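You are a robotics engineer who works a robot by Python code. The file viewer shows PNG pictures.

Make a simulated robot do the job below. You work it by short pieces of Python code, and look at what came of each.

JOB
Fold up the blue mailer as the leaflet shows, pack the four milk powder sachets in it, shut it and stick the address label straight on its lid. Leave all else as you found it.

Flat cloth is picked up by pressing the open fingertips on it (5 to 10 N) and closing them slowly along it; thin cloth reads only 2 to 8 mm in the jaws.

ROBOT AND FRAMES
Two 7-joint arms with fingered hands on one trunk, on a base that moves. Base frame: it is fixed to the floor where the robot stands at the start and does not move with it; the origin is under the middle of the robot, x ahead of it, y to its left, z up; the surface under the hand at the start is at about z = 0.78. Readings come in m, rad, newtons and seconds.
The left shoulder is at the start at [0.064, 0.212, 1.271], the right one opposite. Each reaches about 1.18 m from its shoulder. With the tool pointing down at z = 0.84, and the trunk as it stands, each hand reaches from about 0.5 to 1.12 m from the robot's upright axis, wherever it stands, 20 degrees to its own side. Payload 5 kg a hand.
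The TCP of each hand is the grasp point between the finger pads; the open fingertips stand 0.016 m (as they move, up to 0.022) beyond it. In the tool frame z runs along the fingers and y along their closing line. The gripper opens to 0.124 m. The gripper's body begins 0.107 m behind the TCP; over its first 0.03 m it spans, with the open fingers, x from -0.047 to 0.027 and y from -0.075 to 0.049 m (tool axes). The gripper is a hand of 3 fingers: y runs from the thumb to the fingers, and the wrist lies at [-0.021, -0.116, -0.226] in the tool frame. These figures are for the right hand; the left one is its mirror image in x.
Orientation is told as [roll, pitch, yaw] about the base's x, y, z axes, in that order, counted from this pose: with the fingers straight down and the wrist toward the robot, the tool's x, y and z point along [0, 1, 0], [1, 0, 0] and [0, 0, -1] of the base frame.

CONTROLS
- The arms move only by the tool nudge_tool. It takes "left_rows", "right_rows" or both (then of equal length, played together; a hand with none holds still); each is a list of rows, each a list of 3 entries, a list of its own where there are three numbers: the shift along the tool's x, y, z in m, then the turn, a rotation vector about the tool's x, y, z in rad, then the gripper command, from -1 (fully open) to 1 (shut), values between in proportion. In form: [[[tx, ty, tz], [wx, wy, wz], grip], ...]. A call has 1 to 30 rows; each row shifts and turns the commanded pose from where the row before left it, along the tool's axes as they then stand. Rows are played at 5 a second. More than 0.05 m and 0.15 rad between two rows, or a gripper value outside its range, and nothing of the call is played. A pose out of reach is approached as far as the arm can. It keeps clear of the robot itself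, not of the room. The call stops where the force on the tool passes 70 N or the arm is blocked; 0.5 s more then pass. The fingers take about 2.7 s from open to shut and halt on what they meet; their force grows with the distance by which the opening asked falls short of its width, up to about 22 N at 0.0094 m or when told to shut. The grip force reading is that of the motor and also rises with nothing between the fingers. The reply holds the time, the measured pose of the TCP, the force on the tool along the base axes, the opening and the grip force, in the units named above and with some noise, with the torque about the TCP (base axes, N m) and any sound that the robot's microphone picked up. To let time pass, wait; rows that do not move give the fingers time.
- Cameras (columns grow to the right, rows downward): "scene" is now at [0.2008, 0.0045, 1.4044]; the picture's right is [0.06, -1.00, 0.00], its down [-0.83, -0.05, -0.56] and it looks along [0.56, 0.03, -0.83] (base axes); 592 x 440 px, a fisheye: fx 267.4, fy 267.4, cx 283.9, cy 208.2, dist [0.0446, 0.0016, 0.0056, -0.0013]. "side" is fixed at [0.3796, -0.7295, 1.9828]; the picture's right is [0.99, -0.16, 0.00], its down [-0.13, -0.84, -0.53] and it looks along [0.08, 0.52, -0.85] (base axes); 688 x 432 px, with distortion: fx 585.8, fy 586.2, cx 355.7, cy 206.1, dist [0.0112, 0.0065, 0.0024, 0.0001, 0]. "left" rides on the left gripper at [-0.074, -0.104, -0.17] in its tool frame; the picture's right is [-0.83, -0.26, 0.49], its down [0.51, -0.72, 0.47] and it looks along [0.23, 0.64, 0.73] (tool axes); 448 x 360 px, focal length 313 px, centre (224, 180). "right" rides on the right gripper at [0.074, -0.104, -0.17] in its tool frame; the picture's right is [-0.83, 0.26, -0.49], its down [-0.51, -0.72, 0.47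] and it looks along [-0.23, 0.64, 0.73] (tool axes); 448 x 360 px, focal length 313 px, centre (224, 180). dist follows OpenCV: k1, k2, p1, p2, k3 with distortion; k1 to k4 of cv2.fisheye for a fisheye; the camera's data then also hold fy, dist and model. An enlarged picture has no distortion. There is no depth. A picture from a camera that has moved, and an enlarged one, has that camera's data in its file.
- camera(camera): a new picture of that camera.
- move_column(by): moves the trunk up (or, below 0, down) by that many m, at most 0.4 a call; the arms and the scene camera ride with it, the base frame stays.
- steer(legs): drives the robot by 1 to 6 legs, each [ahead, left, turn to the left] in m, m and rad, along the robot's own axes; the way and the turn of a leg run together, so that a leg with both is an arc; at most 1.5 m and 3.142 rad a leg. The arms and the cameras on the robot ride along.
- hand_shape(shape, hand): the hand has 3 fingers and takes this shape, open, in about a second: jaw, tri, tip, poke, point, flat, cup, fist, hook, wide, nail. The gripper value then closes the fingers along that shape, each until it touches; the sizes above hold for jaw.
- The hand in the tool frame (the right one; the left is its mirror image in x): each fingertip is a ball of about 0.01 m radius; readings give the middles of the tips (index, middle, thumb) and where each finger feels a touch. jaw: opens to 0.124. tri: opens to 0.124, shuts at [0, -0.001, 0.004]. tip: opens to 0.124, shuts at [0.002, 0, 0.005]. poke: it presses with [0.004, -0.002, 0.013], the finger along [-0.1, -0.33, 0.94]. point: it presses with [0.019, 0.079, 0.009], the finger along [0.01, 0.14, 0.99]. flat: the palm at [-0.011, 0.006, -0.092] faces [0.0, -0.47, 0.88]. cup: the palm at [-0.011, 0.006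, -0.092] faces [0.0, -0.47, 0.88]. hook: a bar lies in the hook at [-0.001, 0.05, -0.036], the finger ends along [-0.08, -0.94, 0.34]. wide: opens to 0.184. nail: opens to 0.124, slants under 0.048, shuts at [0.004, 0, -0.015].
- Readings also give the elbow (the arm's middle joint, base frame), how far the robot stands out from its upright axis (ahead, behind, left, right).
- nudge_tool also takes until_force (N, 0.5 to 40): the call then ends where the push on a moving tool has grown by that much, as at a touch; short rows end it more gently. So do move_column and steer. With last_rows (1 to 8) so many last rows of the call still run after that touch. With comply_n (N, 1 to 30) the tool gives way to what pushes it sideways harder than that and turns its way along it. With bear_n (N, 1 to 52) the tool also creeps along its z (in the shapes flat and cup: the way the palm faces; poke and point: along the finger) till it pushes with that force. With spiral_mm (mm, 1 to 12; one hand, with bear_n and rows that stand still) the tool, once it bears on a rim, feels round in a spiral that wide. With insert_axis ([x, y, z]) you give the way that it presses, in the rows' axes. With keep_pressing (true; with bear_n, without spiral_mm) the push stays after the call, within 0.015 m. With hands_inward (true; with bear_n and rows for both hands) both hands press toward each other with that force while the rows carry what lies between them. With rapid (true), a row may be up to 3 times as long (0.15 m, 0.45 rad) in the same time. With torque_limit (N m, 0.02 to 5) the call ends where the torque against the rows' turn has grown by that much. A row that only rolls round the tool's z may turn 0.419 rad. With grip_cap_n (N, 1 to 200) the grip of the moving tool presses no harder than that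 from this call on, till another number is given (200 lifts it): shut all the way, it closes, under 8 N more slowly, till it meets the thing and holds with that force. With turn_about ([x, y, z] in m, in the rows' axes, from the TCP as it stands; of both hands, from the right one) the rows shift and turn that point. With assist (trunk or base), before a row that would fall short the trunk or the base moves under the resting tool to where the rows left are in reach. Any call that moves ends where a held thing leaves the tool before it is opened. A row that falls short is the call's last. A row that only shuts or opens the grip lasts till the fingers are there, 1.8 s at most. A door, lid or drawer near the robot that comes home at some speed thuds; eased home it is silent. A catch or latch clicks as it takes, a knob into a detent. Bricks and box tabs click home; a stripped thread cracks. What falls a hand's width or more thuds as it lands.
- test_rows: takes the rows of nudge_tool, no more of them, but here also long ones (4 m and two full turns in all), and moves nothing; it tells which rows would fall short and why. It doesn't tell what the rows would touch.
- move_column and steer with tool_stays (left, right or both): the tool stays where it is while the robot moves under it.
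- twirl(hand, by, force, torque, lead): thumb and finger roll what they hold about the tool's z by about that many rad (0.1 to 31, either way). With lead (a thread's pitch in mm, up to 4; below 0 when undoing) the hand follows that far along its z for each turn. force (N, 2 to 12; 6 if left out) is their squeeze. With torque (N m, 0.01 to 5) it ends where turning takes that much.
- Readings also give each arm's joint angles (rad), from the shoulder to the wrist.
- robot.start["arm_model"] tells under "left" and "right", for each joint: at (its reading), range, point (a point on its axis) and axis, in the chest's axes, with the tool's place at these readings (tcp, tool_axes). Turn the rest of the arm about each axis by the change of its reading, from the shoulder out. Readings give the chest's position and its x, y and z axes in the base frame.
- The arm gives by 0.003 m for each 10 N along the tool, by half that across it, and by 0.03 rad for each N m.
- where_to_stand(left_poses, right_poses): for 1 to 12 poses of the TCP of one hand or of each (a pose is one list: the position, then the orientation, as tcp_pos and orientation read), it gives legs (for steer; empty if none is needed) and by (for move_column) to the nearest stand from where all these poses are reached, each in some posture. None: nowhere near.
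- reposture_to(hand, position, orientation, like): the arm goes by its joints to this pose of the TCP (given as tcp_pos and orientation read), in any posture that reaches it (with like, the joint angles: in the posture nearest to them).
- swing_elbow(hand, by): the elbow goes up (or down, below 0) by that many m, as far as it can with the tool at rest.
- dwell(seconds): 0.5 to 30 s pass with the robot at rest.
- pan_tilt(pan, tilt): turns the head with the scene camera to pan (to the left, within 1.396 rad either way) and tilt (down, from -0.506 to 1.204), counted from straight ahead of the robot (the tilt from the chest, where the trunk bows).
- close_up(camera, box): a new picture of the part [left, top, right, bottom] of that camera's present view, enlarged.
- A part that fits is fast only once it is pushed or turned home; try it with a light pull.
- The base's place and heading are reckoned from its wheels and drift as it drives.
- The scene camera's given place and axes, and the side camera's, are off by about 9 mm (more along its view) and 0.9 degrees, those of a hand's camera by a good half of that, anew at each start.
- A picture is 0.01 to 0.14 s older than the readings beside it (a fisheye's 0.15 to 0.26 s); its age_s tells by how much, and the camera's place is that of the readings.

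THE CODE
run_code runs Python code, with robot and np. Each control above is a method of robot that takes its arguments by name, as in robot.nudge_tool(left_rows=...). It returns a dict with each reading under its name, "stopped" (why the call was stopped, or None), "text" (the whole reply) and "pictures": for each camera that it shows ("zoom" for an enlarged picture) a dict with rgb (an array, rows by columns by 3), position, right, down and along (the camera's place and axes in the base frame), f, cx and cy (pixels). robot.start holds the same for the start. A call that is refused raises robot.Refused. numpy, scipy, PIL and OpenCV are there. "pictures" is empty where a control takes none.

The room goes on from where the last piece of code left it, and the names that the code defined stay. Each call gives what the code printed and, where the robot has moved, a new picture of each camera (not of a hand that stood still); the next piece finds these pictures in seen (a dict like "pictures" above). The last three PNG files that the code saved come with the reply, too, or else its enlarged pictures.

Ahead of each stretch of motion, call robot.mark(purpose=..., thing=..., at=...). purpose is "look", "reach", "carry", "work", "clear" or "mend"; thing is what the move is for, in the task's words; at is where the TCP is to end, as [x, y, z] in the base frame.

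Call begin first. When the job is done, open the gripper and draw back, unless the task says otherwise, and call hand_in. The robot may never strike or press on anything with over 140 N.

Request:
begin()

```text
The code runs in /workdir/runs/start0.
clock: 0.0
left_tcp_pos: [0.5192, 0.3025, 1.0452]
left_orientation: [-0.001, -0.001, 0.001]
left_ft_force: [0.0, 0.3, -0.6]
left_wrist_torque: [0.01, -0.01, 0.0]
left_width: 0.1238
left_finger_force: 0.0
left_shape: jaw
left_fingertips: [[-0.0083, 0.0714, 0.0043], [0.0158, 0.0707, 0.0052], [0.0, -0.0714, 0.0017]]
left_joint angles: [0.7, 1.005, -0.056, 2.506, 0.887, -1.731, 0.784]
left_elbow: [0.1684, 0.6156, 1.0322]
right_tcp_pos: [0.6818, -0.2134, 0.9707]
right_orientation: [0.0, 0.001, -0.001]
right_ft_force: [-0.2, -0.3, 0.5]
right_wrist_torque: [-0.01, -0.01, 0.0]
right_width: 0.1236
right_finger_force: 0.0
right_shape: jaw
right_fingertips: [[0.0085, 0.0714, 0.0041], [-0.0154, 0.0716, 0.0048], [0.0003, -0.0723, 0.0029]]
right_joint angles: [0.855, 0.26, -0.117, 2.133, 0.237, -1.873, 0.246]
right_elbow: [0.289, -0.332, 0.8656]
trunk travel left (down, up): [-0.463, 0.101]
robot x, y, heading: [-0.0022, 0.0019, 0.002]
stands out: [0.778, 0.26, 0.711, 0.405]
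chest position: [0.0462, 0.0003, 1.2796]
chest axes: [[0.9108, 0.0, -0.4129], [0.0, 1.0, 0.0], [0.4129, 0.0, 0.9108]]
head pan, tilt: [0.058, 0.979]
at 0 s; pictures: scene, right, left, side
```

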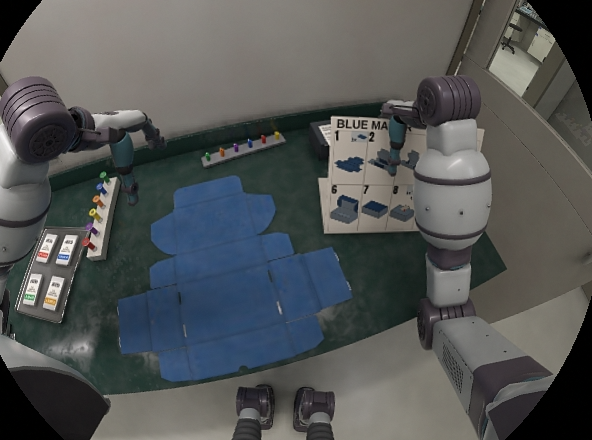

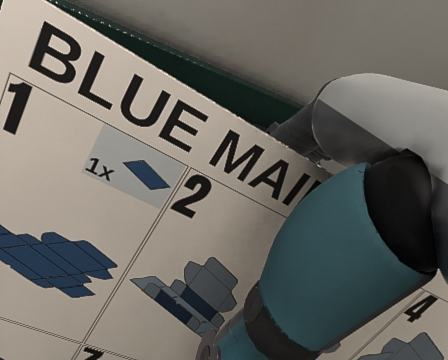

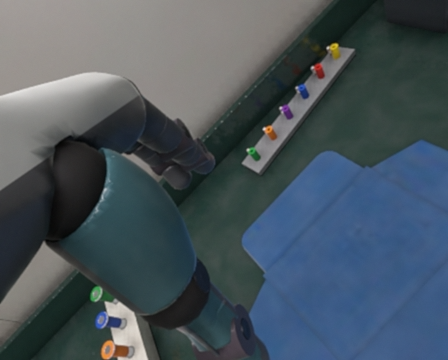

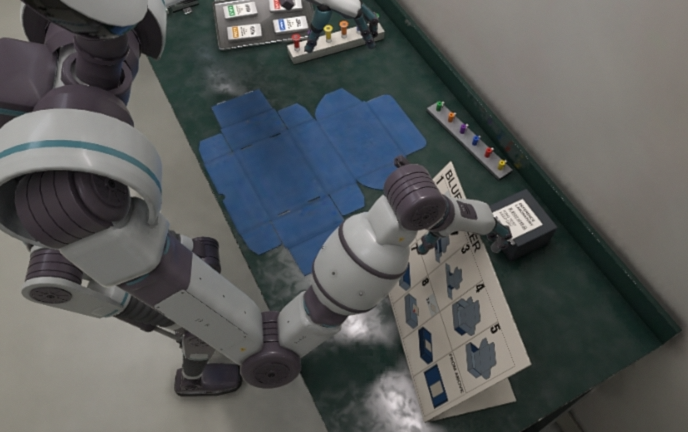

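```python
from PIL import Image
import json
print(robot.start.keys())
print(robot.start['text'][:200])
print(json.dumps(robot.start['arm_model'],default=lambda o:np.asarray(o).tolist())[:4000])
def save(p,name,scale=1):
    im=Image.fromarray(p['rgb'] if isinstance(p,dict) else p)
    if scale!=1: im=im.resize((int(im.width*scale),int(im.height*scale)),Image.LANCZOS)
    im.save(name)
for k,p in robot.start['pictures'].items():
    print(k,{a:b for a,b in p.items() if a!='rgb'})
r=robot.close_up(camera='scene',box=[310,105,490,240]); save(r['pictures']['zoom'],'a.png'); print({a:b for a,b in r['pictures']['zoom'].items() if a!='rgb'}, r['pictures']['zoom']['rgb'].shape)
r=robot.close_up(camera='side',box=[380,190,560,425]); save(r['pictures']['zoom'],'b.png')
r=robot.close_up(camera='scene',box=[105,160,365,395]); save(r['pictures']['zoom'],'c.png')
```

```text
dict_keys(['stopped', 'text', 'clock', 'left_tcp_pos', 'left_orientation', 'left_ft_force', 'left_wrist_torque', 'left_width', 'left_finger_force', 'left_shape', 'left_fingertips', 'left_joint angles', 'left_elbow', 'right_tcp_pos', 'right_orientation', 'right_ft_force', 'right_wrist_torque', 'right_width', 'right_finger_force', 'right_shape', 'right_fingertips', 'right_joint angles', 'right_elbow', 'trunk travel left (down, up)', 'robot x, y, heading', 'stands out', 'chest position', 'chest axes', 'head pan, tilt', 'pictures', 'arm_model'])
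clock: 0.0
left_tcp_pos: [0.5192, 0.3025, 1.0452]
left_orientation: [-0.001, -0.001, 0.001]
left_ft_force: [0.0, 0.3, -0.6]
left_wrist_torque: [0.01, -0.01, 0.0]
left_width: 0.1238
left_finger_force: 
{"left": {"at": [0.69953, 1.00583, -0.0555, 2.50559, 0.88733, -1.73137, 0.78418], "range": [[-1.15192, 2.96706], [-0.40143, 2.56563], [-2.56563, 2.56563], [0.03491, 2.51327], [-2.86234, 2.86234], [-2.00713, 2.00713], [-3.00197, 3.00197]], "point": [[0.02, 0.128, 0.0], [0.02, 0.2118, 0.0], [0.0694, 0.333, -0.0588], [0.2134, 0.6147, -0.1742], [0.2712, 0.5334, -0.0679], [0.3295, 0.324, 0.1393], [0.3778, 0.324, 0.113]], "axis": [[0.0, -1.0, 0.0], [0.7651, 0.0, 0.6439], [-0.3447, -0.8446, 0.4097], [0.5005, -0.5346, -0.681], [-0.1943, 0.6971, -0.6901], [-0.3382, -0.708, -0.62], [-0.8779, -0.0001, 0.4789]], "slides": [false, false, false, false, false, false, false], "tcp": [0.5281, 0.3027, -0.0183], "tool_axes": [[-0.0001, 1.0, 0.0001], [0.9108, 0.0, 0.4129], [0.4129, 0.0001, -0.9108]]}, "right": {"at": [0.85504, 0.26093, -0.11694, 2.13332, 0.23824, -1.87326, 0.24644], "range": [[-1.15192, 2.96706], [-0.40143, 2.56563], [-2.56563, 2.56563], [0.03491, 2.51327], [-2.86234, 2.86234], [-2.00713, 2.00713], [-3.00197, 3.00197]], "point": [[0.02, -0.1279, 0.0], [0.02, -0.2117, 0.0], [0.1246, -0.2487, -0.091], [0.393, -0.3311, -0.2771], [0.4537, -0.3038, -0.1474], [0.5082, -0.2339, 0.1395], [0.5565, -0.2339, 0.1132]], "axis": [[0.0, -1.0, 0.0], [-0.6561, 0.0, -0.7546], [0.7291, -0.2579, -0.6339], [-0.1168, -0.9596, 0.2561], [0.1816, 0.2329, 0.9554], [0.1169, -0.9698, 0.2142], [0.878, 0.0001, -0.4787]], "slides": [false, false, false, false, false, false, false], "tcp": [0.7068, -0.2125, -0.018], "tool_axes": [[-0.0001, 1.0, 0.0], [0.9107, 0.0001, 0.4131], [0.4131, 0.0, -0.9107]]}}
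scene {'position': array([0.2008, 0.0045, 1.4044]), 'right': array([ 0.0579, -0.9983,  0.    ]), 'down': array([-0.8282, -0.048 , -0.5584]), 'along': array([ 0.5574,  0.0323, -0.8296]), 'f': 267.4, 'cx': 283.9, 'cy': 208.2, 'fy': 267.4, 'dist': array([ 0.0446,  0.0016,  0.0056, -0.0013]), 'model': 'fisheye', 'age_s': 0.257}
right {'position': array([ 0.5794, -0.1398,  1.1392]), 'right': array([ 0.2621, -0.8293,  0.4935]), 'down': array([-0.7211, -0.5082, -0.471 ]), 'along': array([ 0.6413, -0.2325, -0.7312]), 'f': 312.8, 'cx': 224.0, 'cy': 180.0, 'age_s': 0.051}
left {'position': array([0.4165, 0.23  , 1.2155]), 'right': array([-0.2625, -0.8304, -0.4915]), 'down': array([-0.7212,  0.5072, -0.4719]), 'along': array([ 0.6411,  0.2306, -0.732 ]), 'f': 312.8, 'cx': 224.0, 'cy': 180.0, 'age_s': 0.029}
side {'position': array([ 0.3796, -0.7295,  1.9828]), 'right': array([ 0.9874, -0.1582,  0.    ]), 'down': array([-0.1342, -0.8373, -0.53  ]), 'along': array([ 0.0838,  0.5233, -0.848 ]), 'f': 585.8, 'cx': 355.7, 'cy': 206.1, 'fy': 586.2, 'dist': array([0.0112, 0.0065, 0.0024, 0.0001, 0.    ]), 'model': 'radial', 'age_s': 0.034}
{'position': array([0.2008, 0.0045, 1.4044]), 'right': array([ 0.0579, -0.9983,  0.    ]), 'down': array([-0.8282, -0.048 , -0.5584]), 'along': array([ 0.5574,  0.0323, -0.8296]), 'f': 666.9, 'cx': -65.6, 'cy': 412.1, 'age_s': 0.257} (592, 592, 3)
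at 0 s; pictures: a.png, b.png, c.png
```

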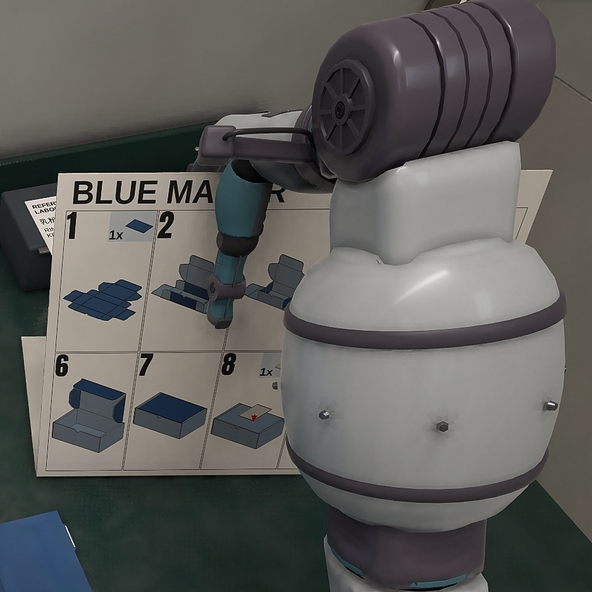

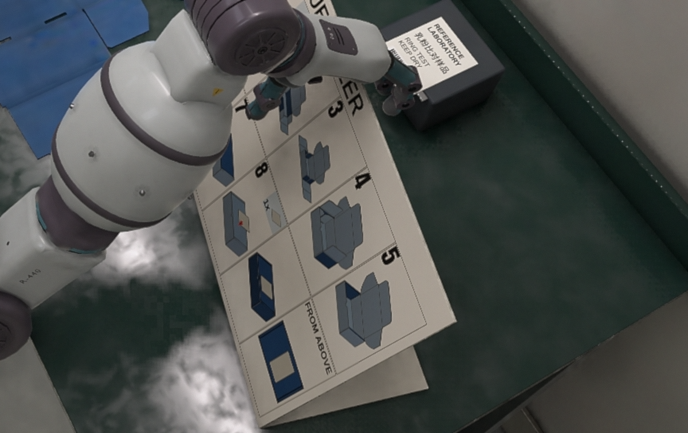

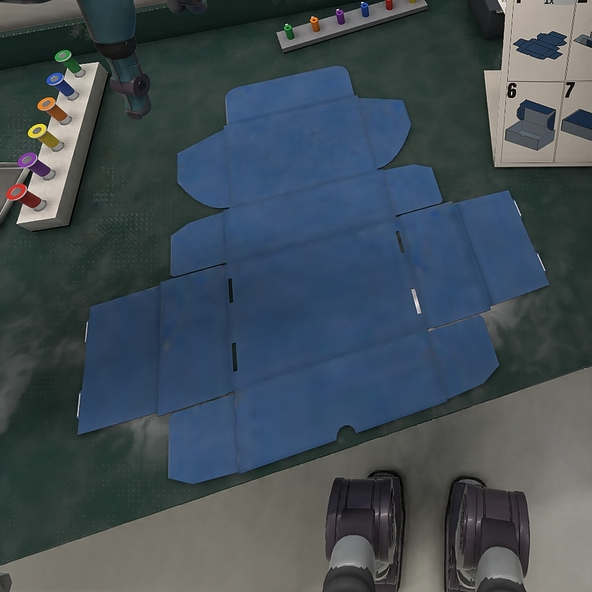

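```python
import cv2
def zoom(cam,box,name=None,scale=1):
    r=robot.close_up(camera=cam,box=[int(b) for b in box]); p=r['pictures']['zoom']
    if name: save(p,name,scale)
    return p
a=zoom('scene',[328,128,398,182],'a.png',1.5)
b=zoom('scene',[326,180,416,236],'b.png',1.5)
c=zoom('side',[430,235,520,385])
save(np.rot90(c['rgb'],1).copy(),'c.png',1.5)
```

```text
at 0 s; pictures: a.png, b.png, c.png
```

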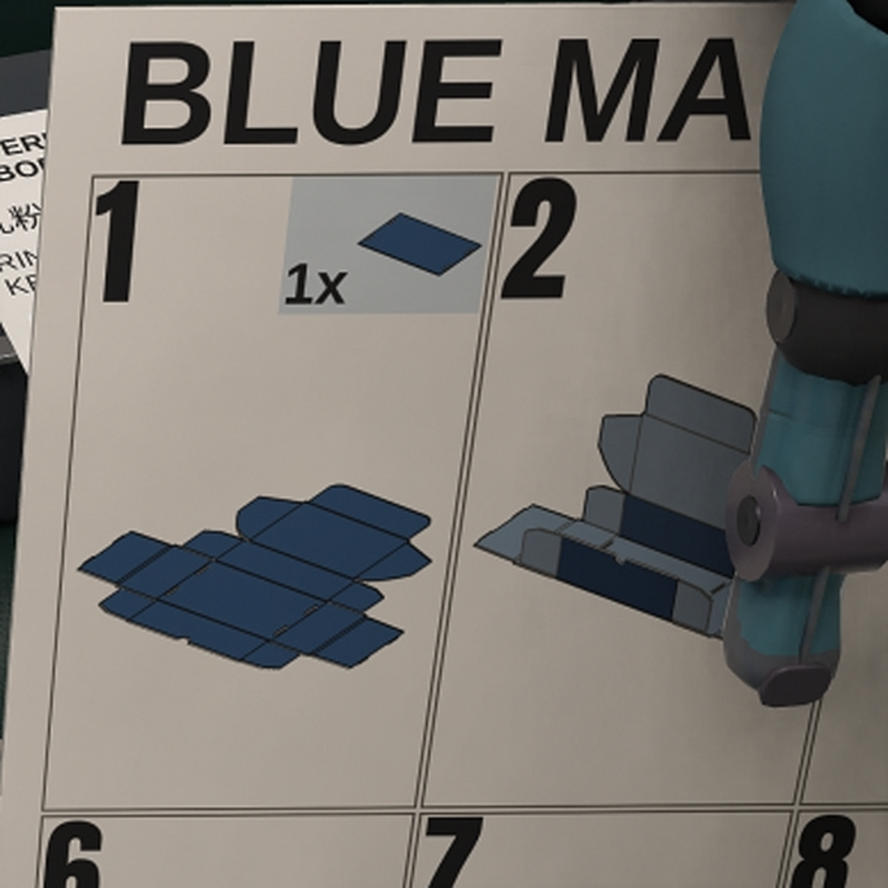

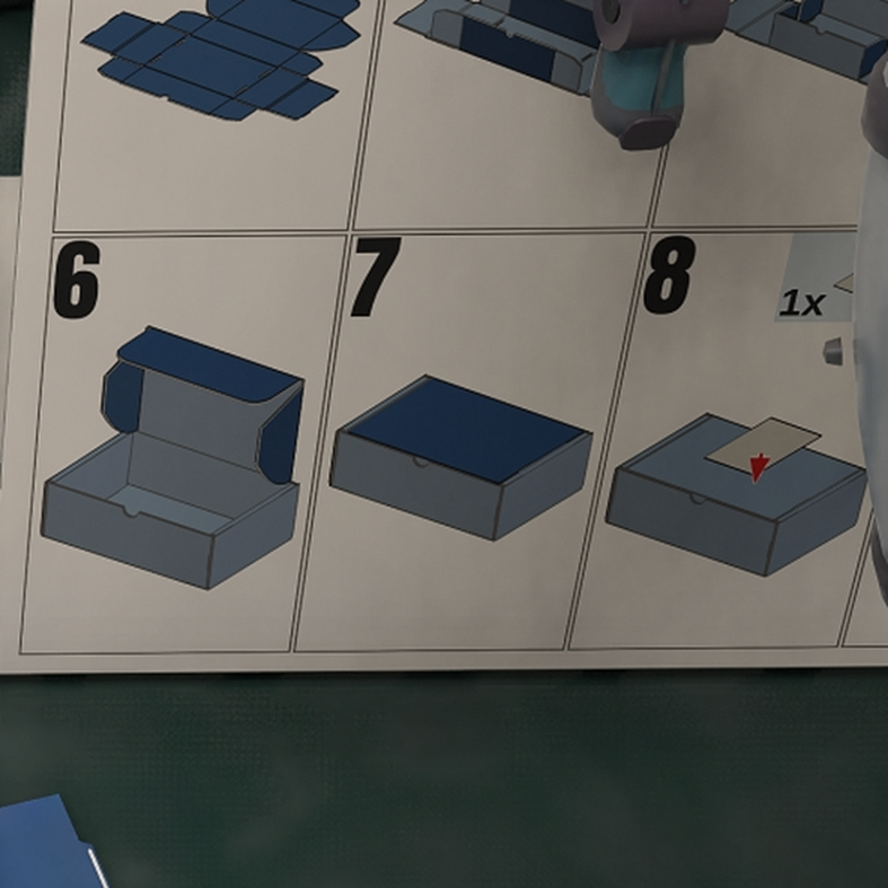

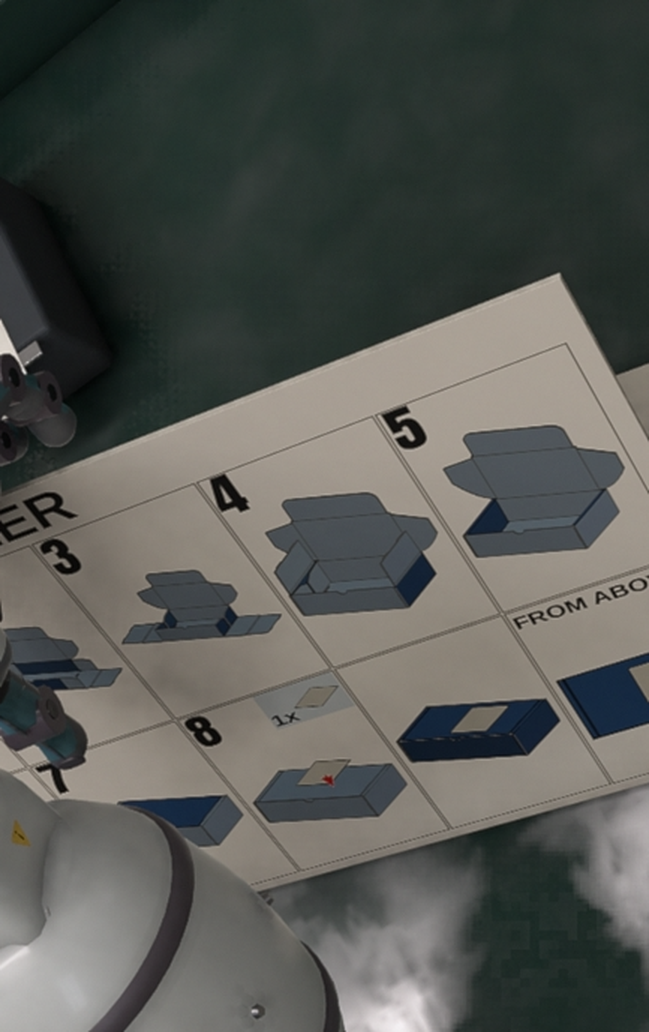

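```python
def zr(box,name):
    c=zoom('side',box); im=np.rot90(c['rgb'],1).copy()
    im=cv2.resize(im,None,fx=1.6,fy=2.2,interpolation=cv2.INTER_CUBIC)
    save(im,name)
zr([445,255,505,335],'a.png')
zr([455,320,515,400],'b.png')
zr([405,310,465,420],'c.png')
```

```text
at 0 s; pictures: a.png, b.png, c.png
```

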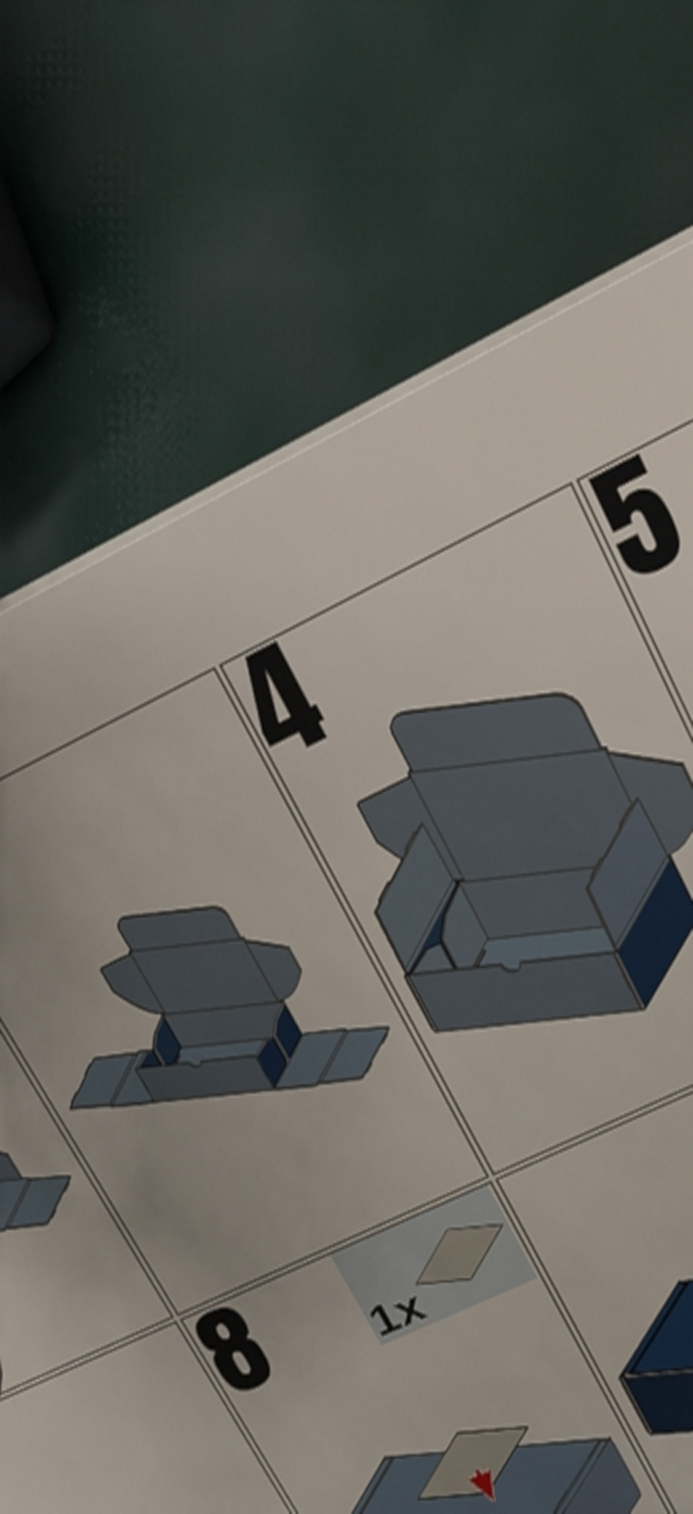

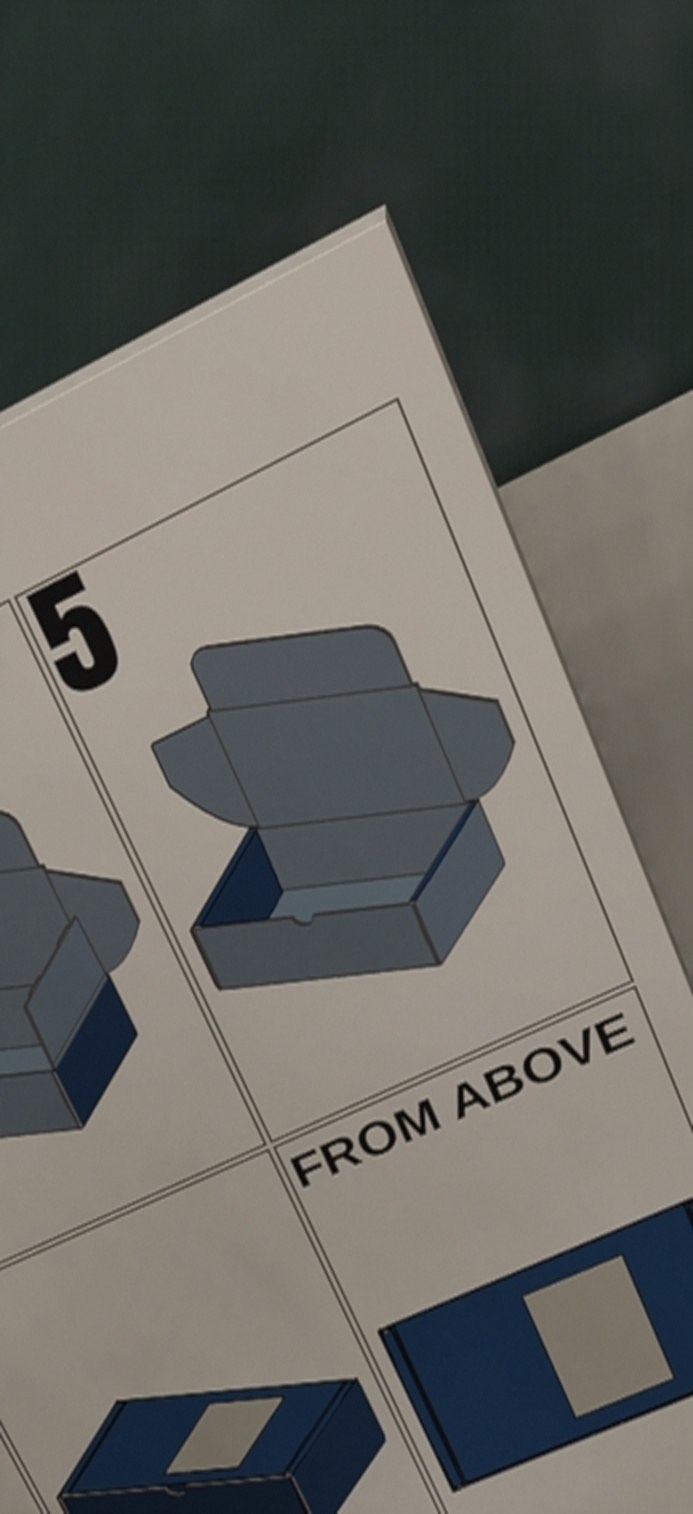

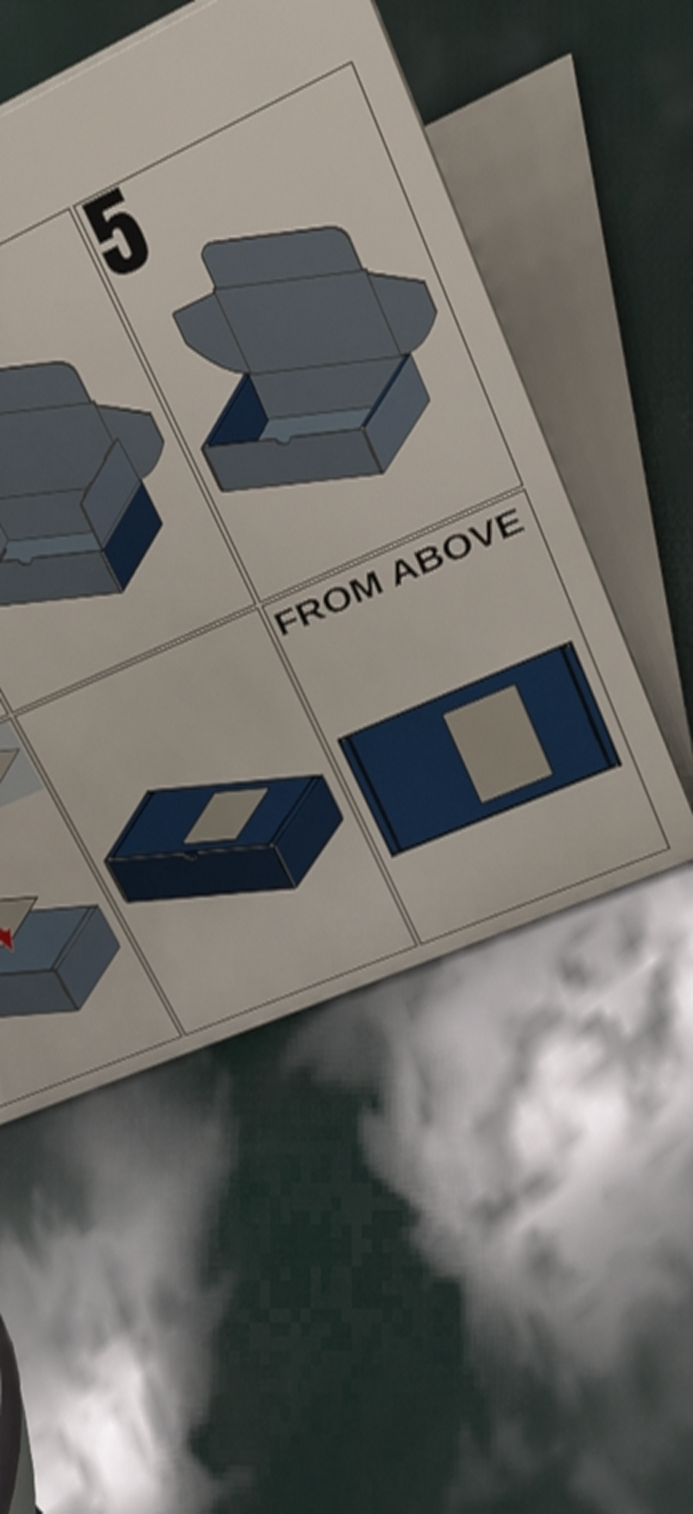

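```python
zoom('side',[480,180,565,265],'a.png',1.4)
zoom('scene',[5,215,105,330],'b.png',1.4)
zoom('side',[205,0,395,75],'c.png',1.4)
```

```text
at 0 s; pictures: a.png, b.png, c.png
```

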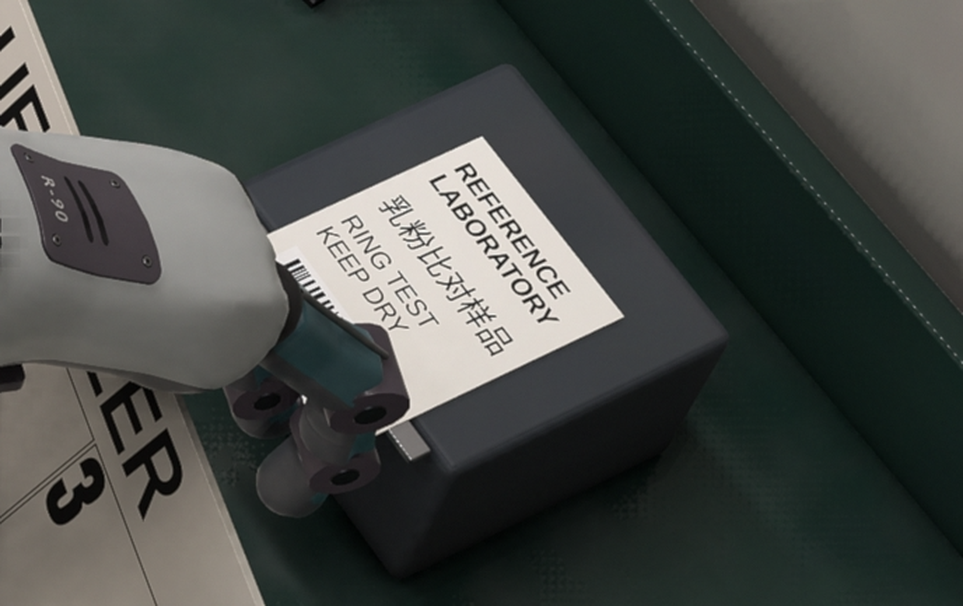

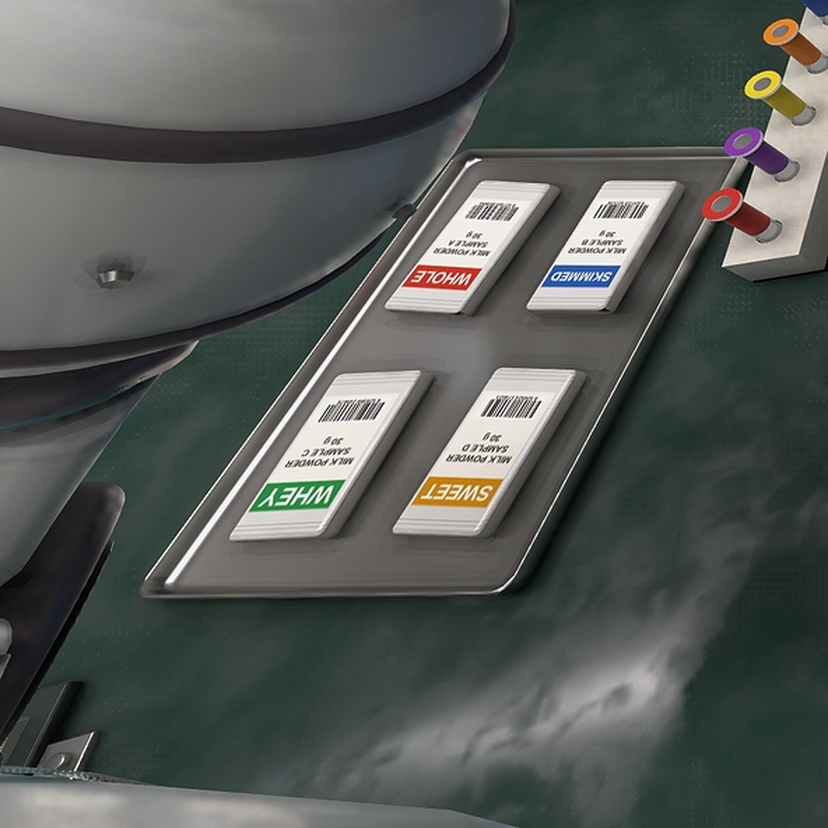

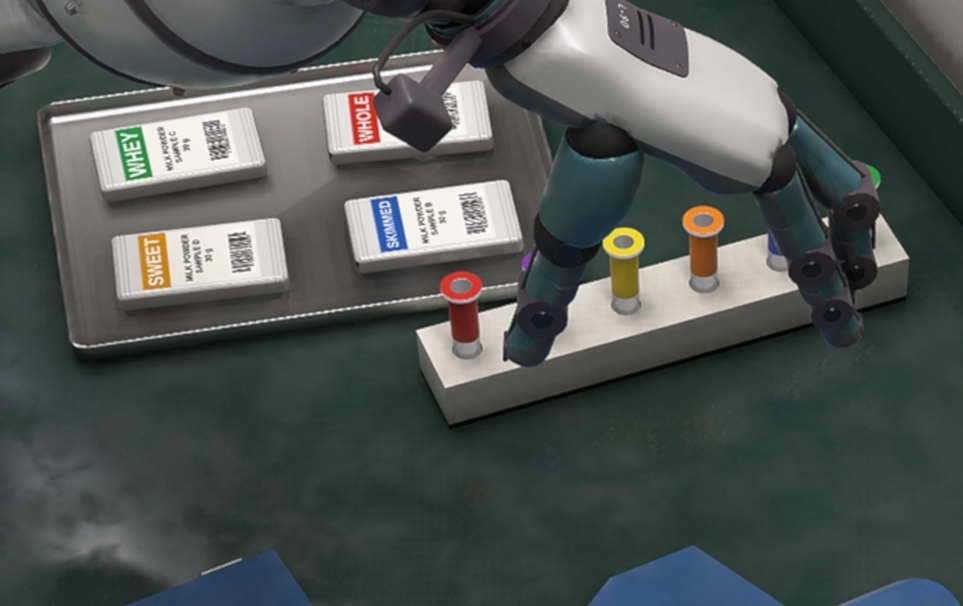

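```python
from scipy.spatial.transform import Rotation as Rot
from scipy.optimize import least_squares
np.set_printoptions(precision=4,suppress=True,linewidth=160)
def camR(p): 
    M=np.stack([p['right'],p['down'],p['along']],1); u,s,vt=np.linalg.svd(M); return u@vt
def proj(p,X):
    X=np.asarray(X,float); sh=X.shape[:-1]; X=X.reshape(-1,3)
    c=(X-p['position'])@camR(p)
    fx=p['f']; fy=p.get('fy',fx); m=p.get('model')
    if m=='fisheye':
        r=np.hypot(c[:,0],c[:,1]); th=np.arctan2(r,c[:,2]); k=p['dist']
        td=th*(1+k[0]*th**2+k[1]*th**4+k[2]*th**6+k[3]*th**8)
        x=td*c[:,0]/np.maximum(r,1e-9); y=td*c[:,1]/np.maximum(r,1e-9)
    else:
        x=c[:,0]/c[:,2]; y=c[:,1]/c[:,2]
        if m=='radial':
            k1,k2,p1,p2,k3=p['dist']; r2=x*x+y*y; g=1+k1*r2+k2*r2**2+k3*r2**3
            x,y=x*g+2*p1*x*y+p2*(r2+2*x*x), y*g+p1*(r2+2*y*y)+2*p2*x*y
    return np.stack([fx*x+p['cx'],fy*y+p['cy']],-1).reshape(sh+(2,))
def ray(p,uv):
    fx=p['f']; fy=p.get('fy',fx); m=p.get('model')
    K=np.array([[fx,0,p['cx']],[0,fy,p['cy']],[0,0,1.]])
    pt=np.array([[uv]],float)
    if m=='fisheye': x,y=cv2.fisheye.undistortPoints(pt,K,np.array(p['dist'],float))[0,0]
    elif m=='radial': x,y=cv2.undistortPoints(pt,K,np.array(p['dist'],float))[0,0]
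    else: x,y=(uv[0]-p['cx'])/fx,(uv[1]-p['cy'])/fy
    d=camR(p)@np.array([x,y,1.]); return d/np.linalg.norm(d)
def onz(p,uv,z):
    d=ray(p,uv); return p['position']+d*(z-p['position'][2])/d[2]
def tri(obs):
    A=np.zeros((3,3)); b=np.zeros(3)
    for p,uv in obs:
        d=ray(p,uv); M=np.eye(3)-np.outer(d,d); A+=M; b+=M@p['position']
    X=np.linalg.solve(A,b)
    return X,[float(np.linalg.norm(np.cross(X-p['position'],ray(p,uv)))) for p,uv in obs]
def topview(p,x0,x1,y0,y1,z,res=0.001,grid=0.05):
    xs=np.arange(x1,x0,-res); ys=np.arange(y1,y0,-res)
    Y,X=np.meshgrid(ys,xs); uv=proj(p,np.stack([X,Y,np.full_like(X,z)],-1)).astype(np.float32)
    im=cv2.remap(p['rgb'],uv[...,0]-0.5,uv[...,1]-0.5,cv2.INTER_CUBIC)
    im=np.clip(255*(im/255.)**0.75,0,255).astype(np.uint8)
    if grid:
        for x in np.arange(np.ceil(x0/grid)*grid,x1,grid):
            r=int(round((x1-x)/res)); cv2.line(im,(0,r),(12,r),(255,255,0),1); cv2.putText(im,'%.2f'%x,(14,r+4),0,0.35,(255,255,0),1)
            for y in np.arange(np.ceil(y0/grid)*grid,y1,grid):
                c=int(round((y1-y)/res)); cv2.circle(im,(c,r),1,(255,255,0),-1)
        for y in np.arange(np.ceil(y0/grid)*grid,y1,grid):
            c=int(round((y1-y)/res)); cv2.line(im,(c,0),(c,12),(255,255,0),1); cv2.putText(im,'%.2f'%y,(c-14,24),0,0.35,(255,255,0),1)
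    return im
S0=robot.start['pictures']
zs=zoom('scene',[105,160,365,395]); zd=zoom('side',[190,75,440,285])
save(topview(zs,0.15,0.8,-0.2,0.5,0.783,0.0007),'a.png')
save(topview(zd,0.15,0.8,-0.2,0.5,0.783,0.0007),'b.png')
save(topview(S0['scene'],0.0,1.1,-0.8,0.9,0.783,0.0015,0.1),'c.png')
```

```text
at 0 s; pictures: a.png, b.png, c.png
```

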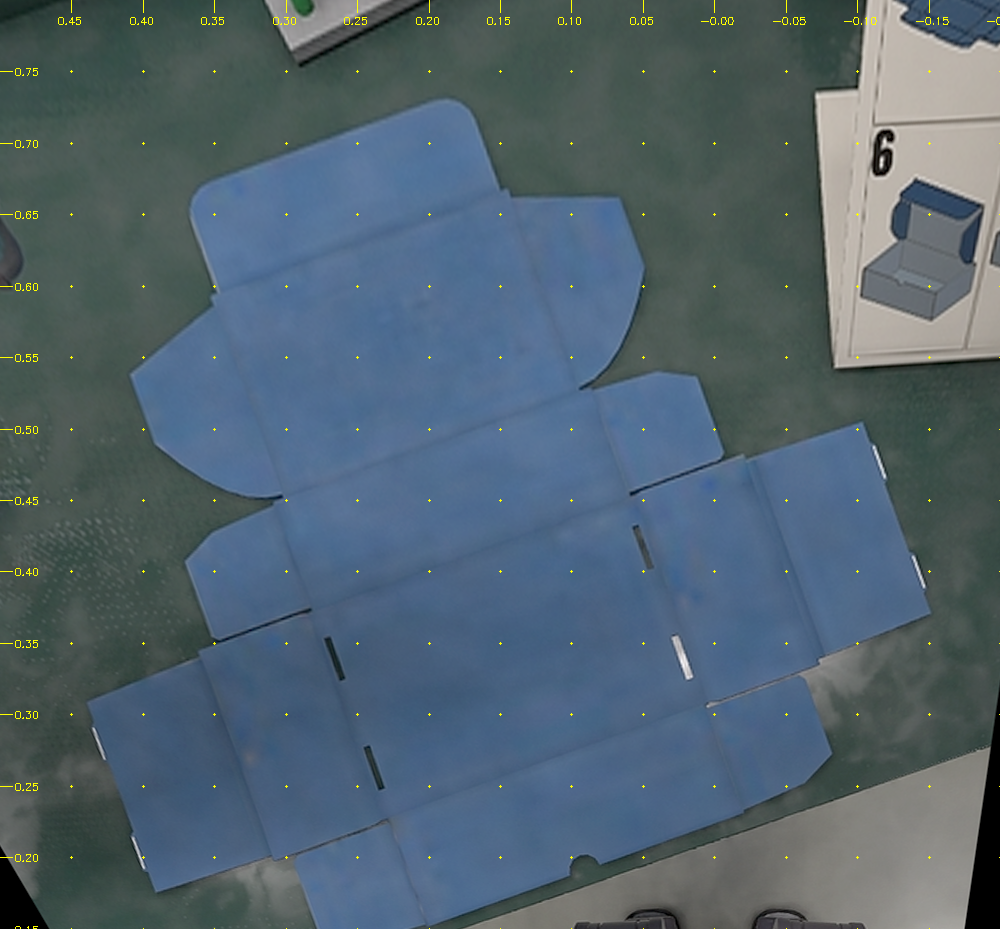

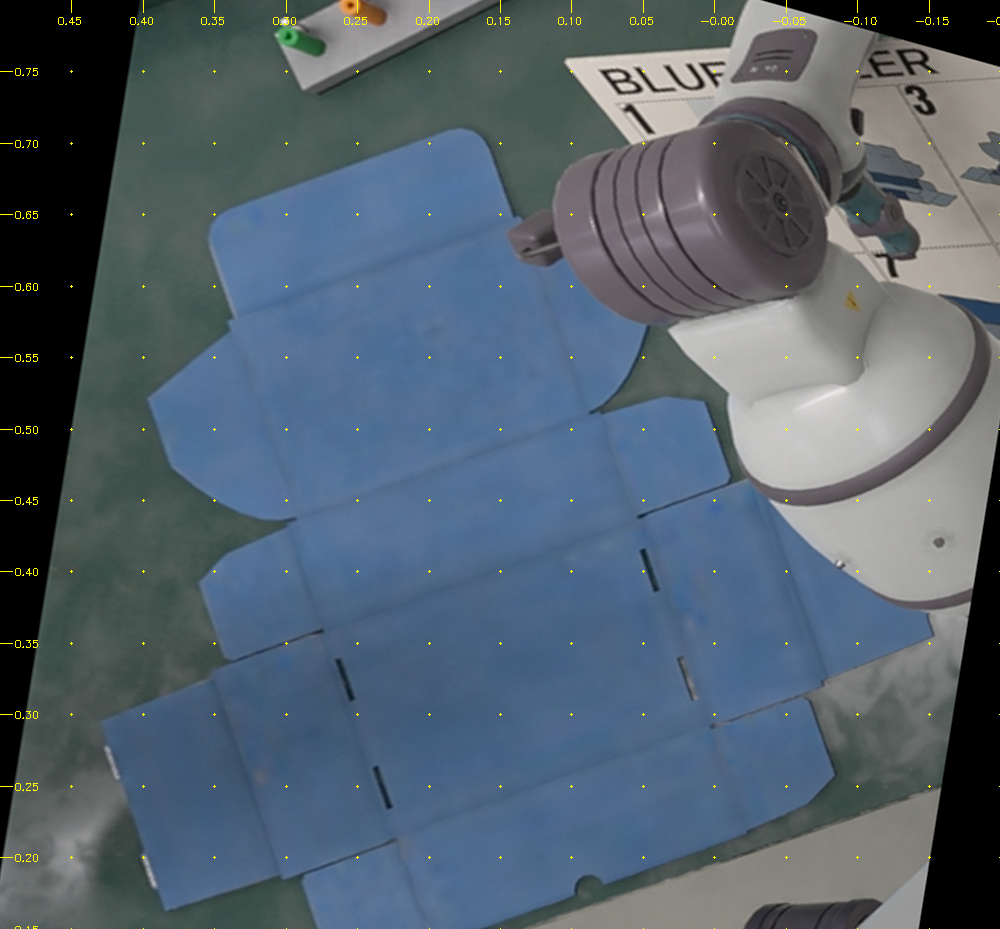

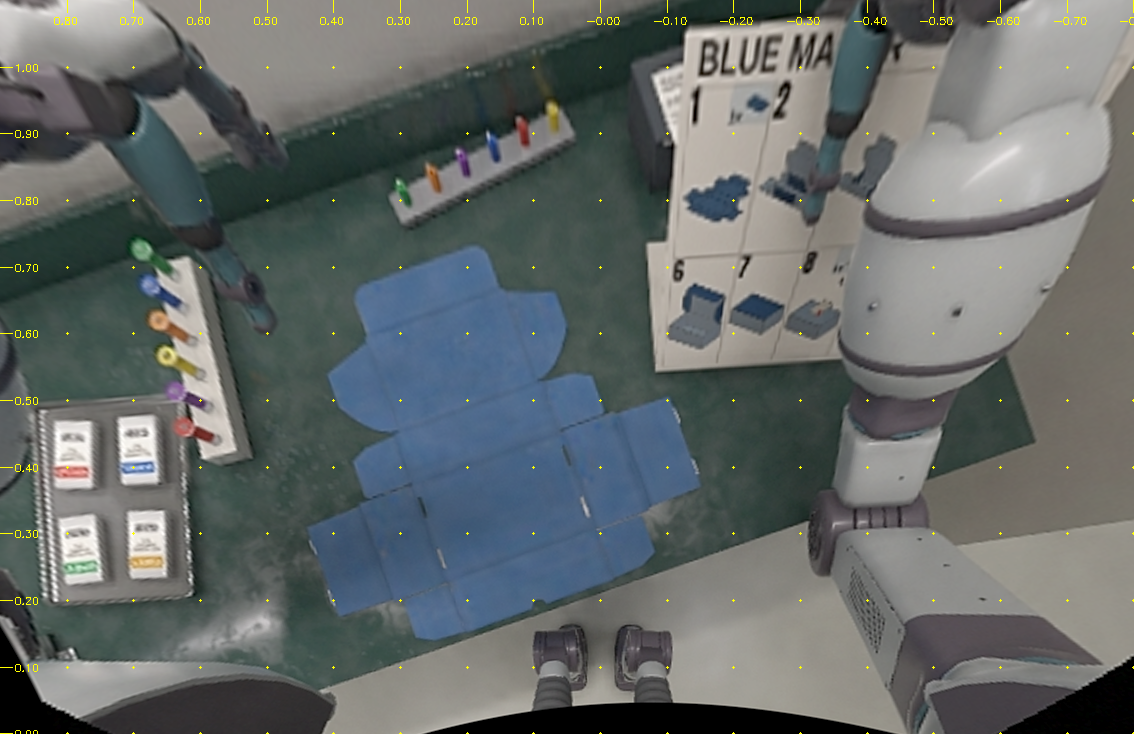

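```python
def gam(p,g=0.7): return np.clip(255*(p['rgb']/255.)**g,0,255).astype(np.uint8)
Z={}
Z['sL']=zoom('scene',[110,275,215,385]); save(gam(Z['sL']),'a.png',1.6)
Z['sR']=zoom('scene',[255,235,360,355]); save(gam(Z['sR']),'b.png',1.6)
Z['sT']=zoom('scene',[145,170,290,290]); save(gam(Z['sT']),'c.png',1.6)
```

```text
at 0 s; pictures: a.png, b.png, c.png
```

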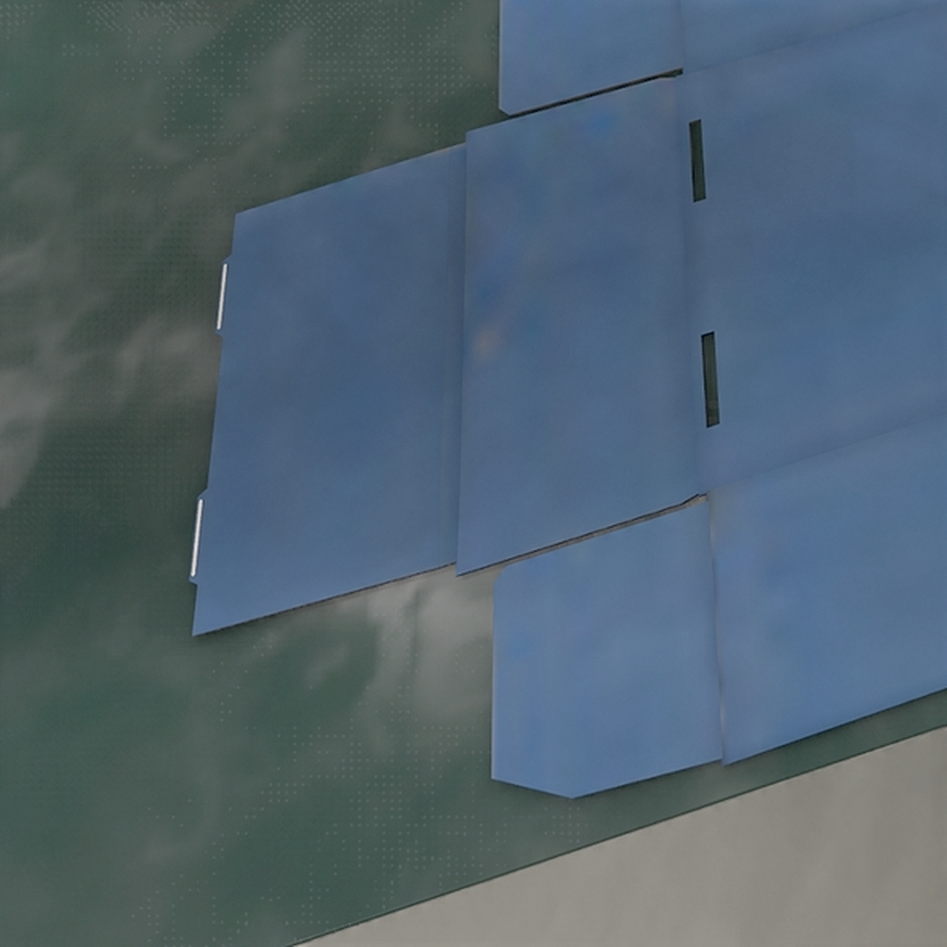

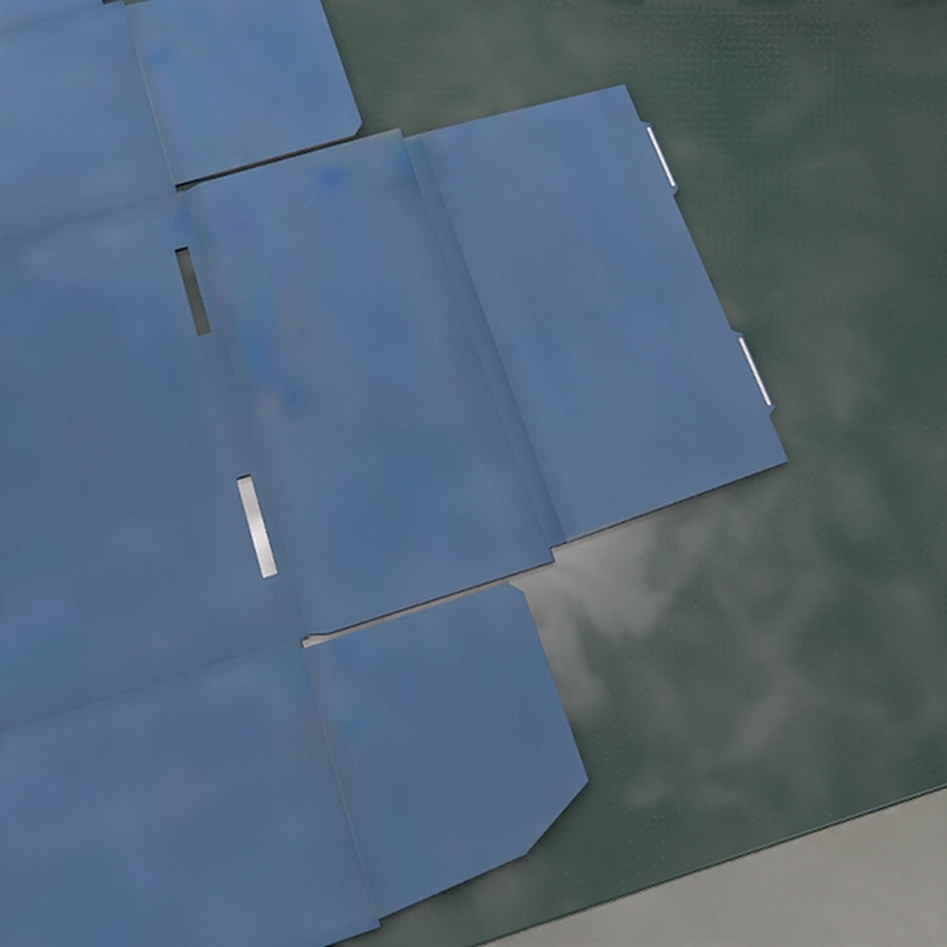

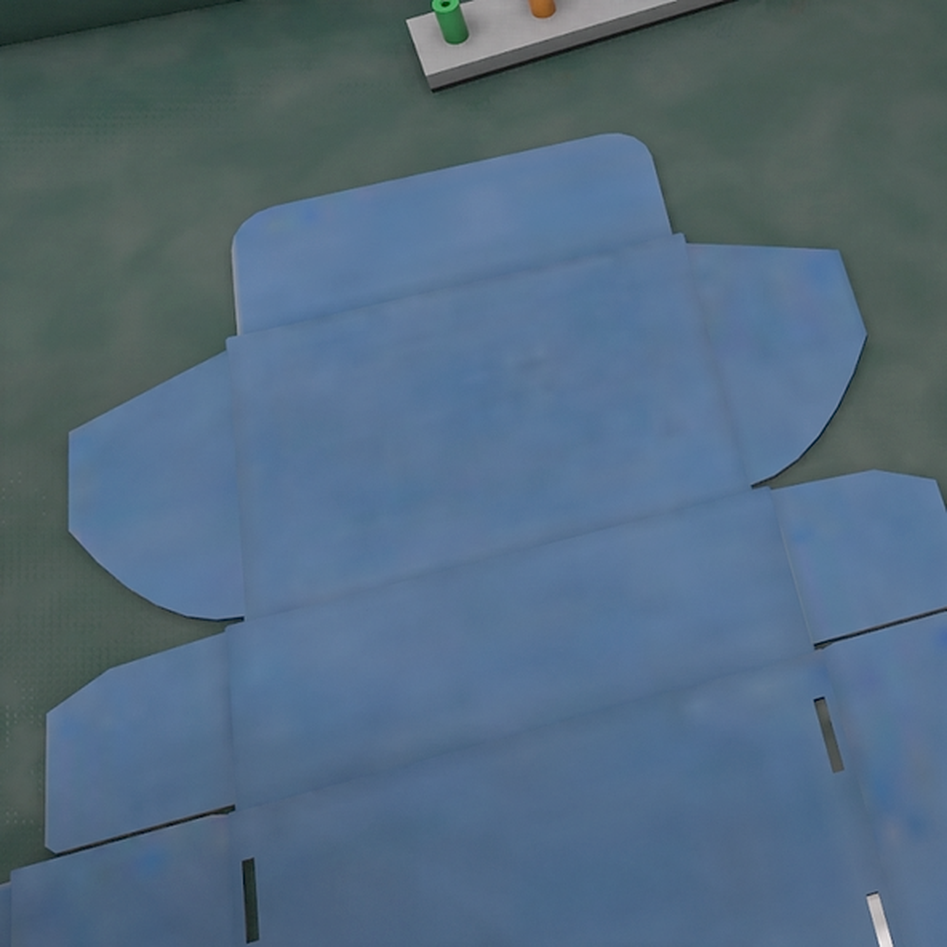

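```python
Z['dL']=zoom('side',[195,82,310,175]); save(gam(Z['dL']),'a.png',1.6)
Z['dR']=zoom('side',[235,190,370,282]); save(gam(Z['dR']),'b.png',1.6)
Z['dT']=zoom('side',[295,80,435,195]); save(gam(Z['dT']),'c.png',1.6)
```

```text
at 0 s; pictures: a.png, b.png, c.png
```

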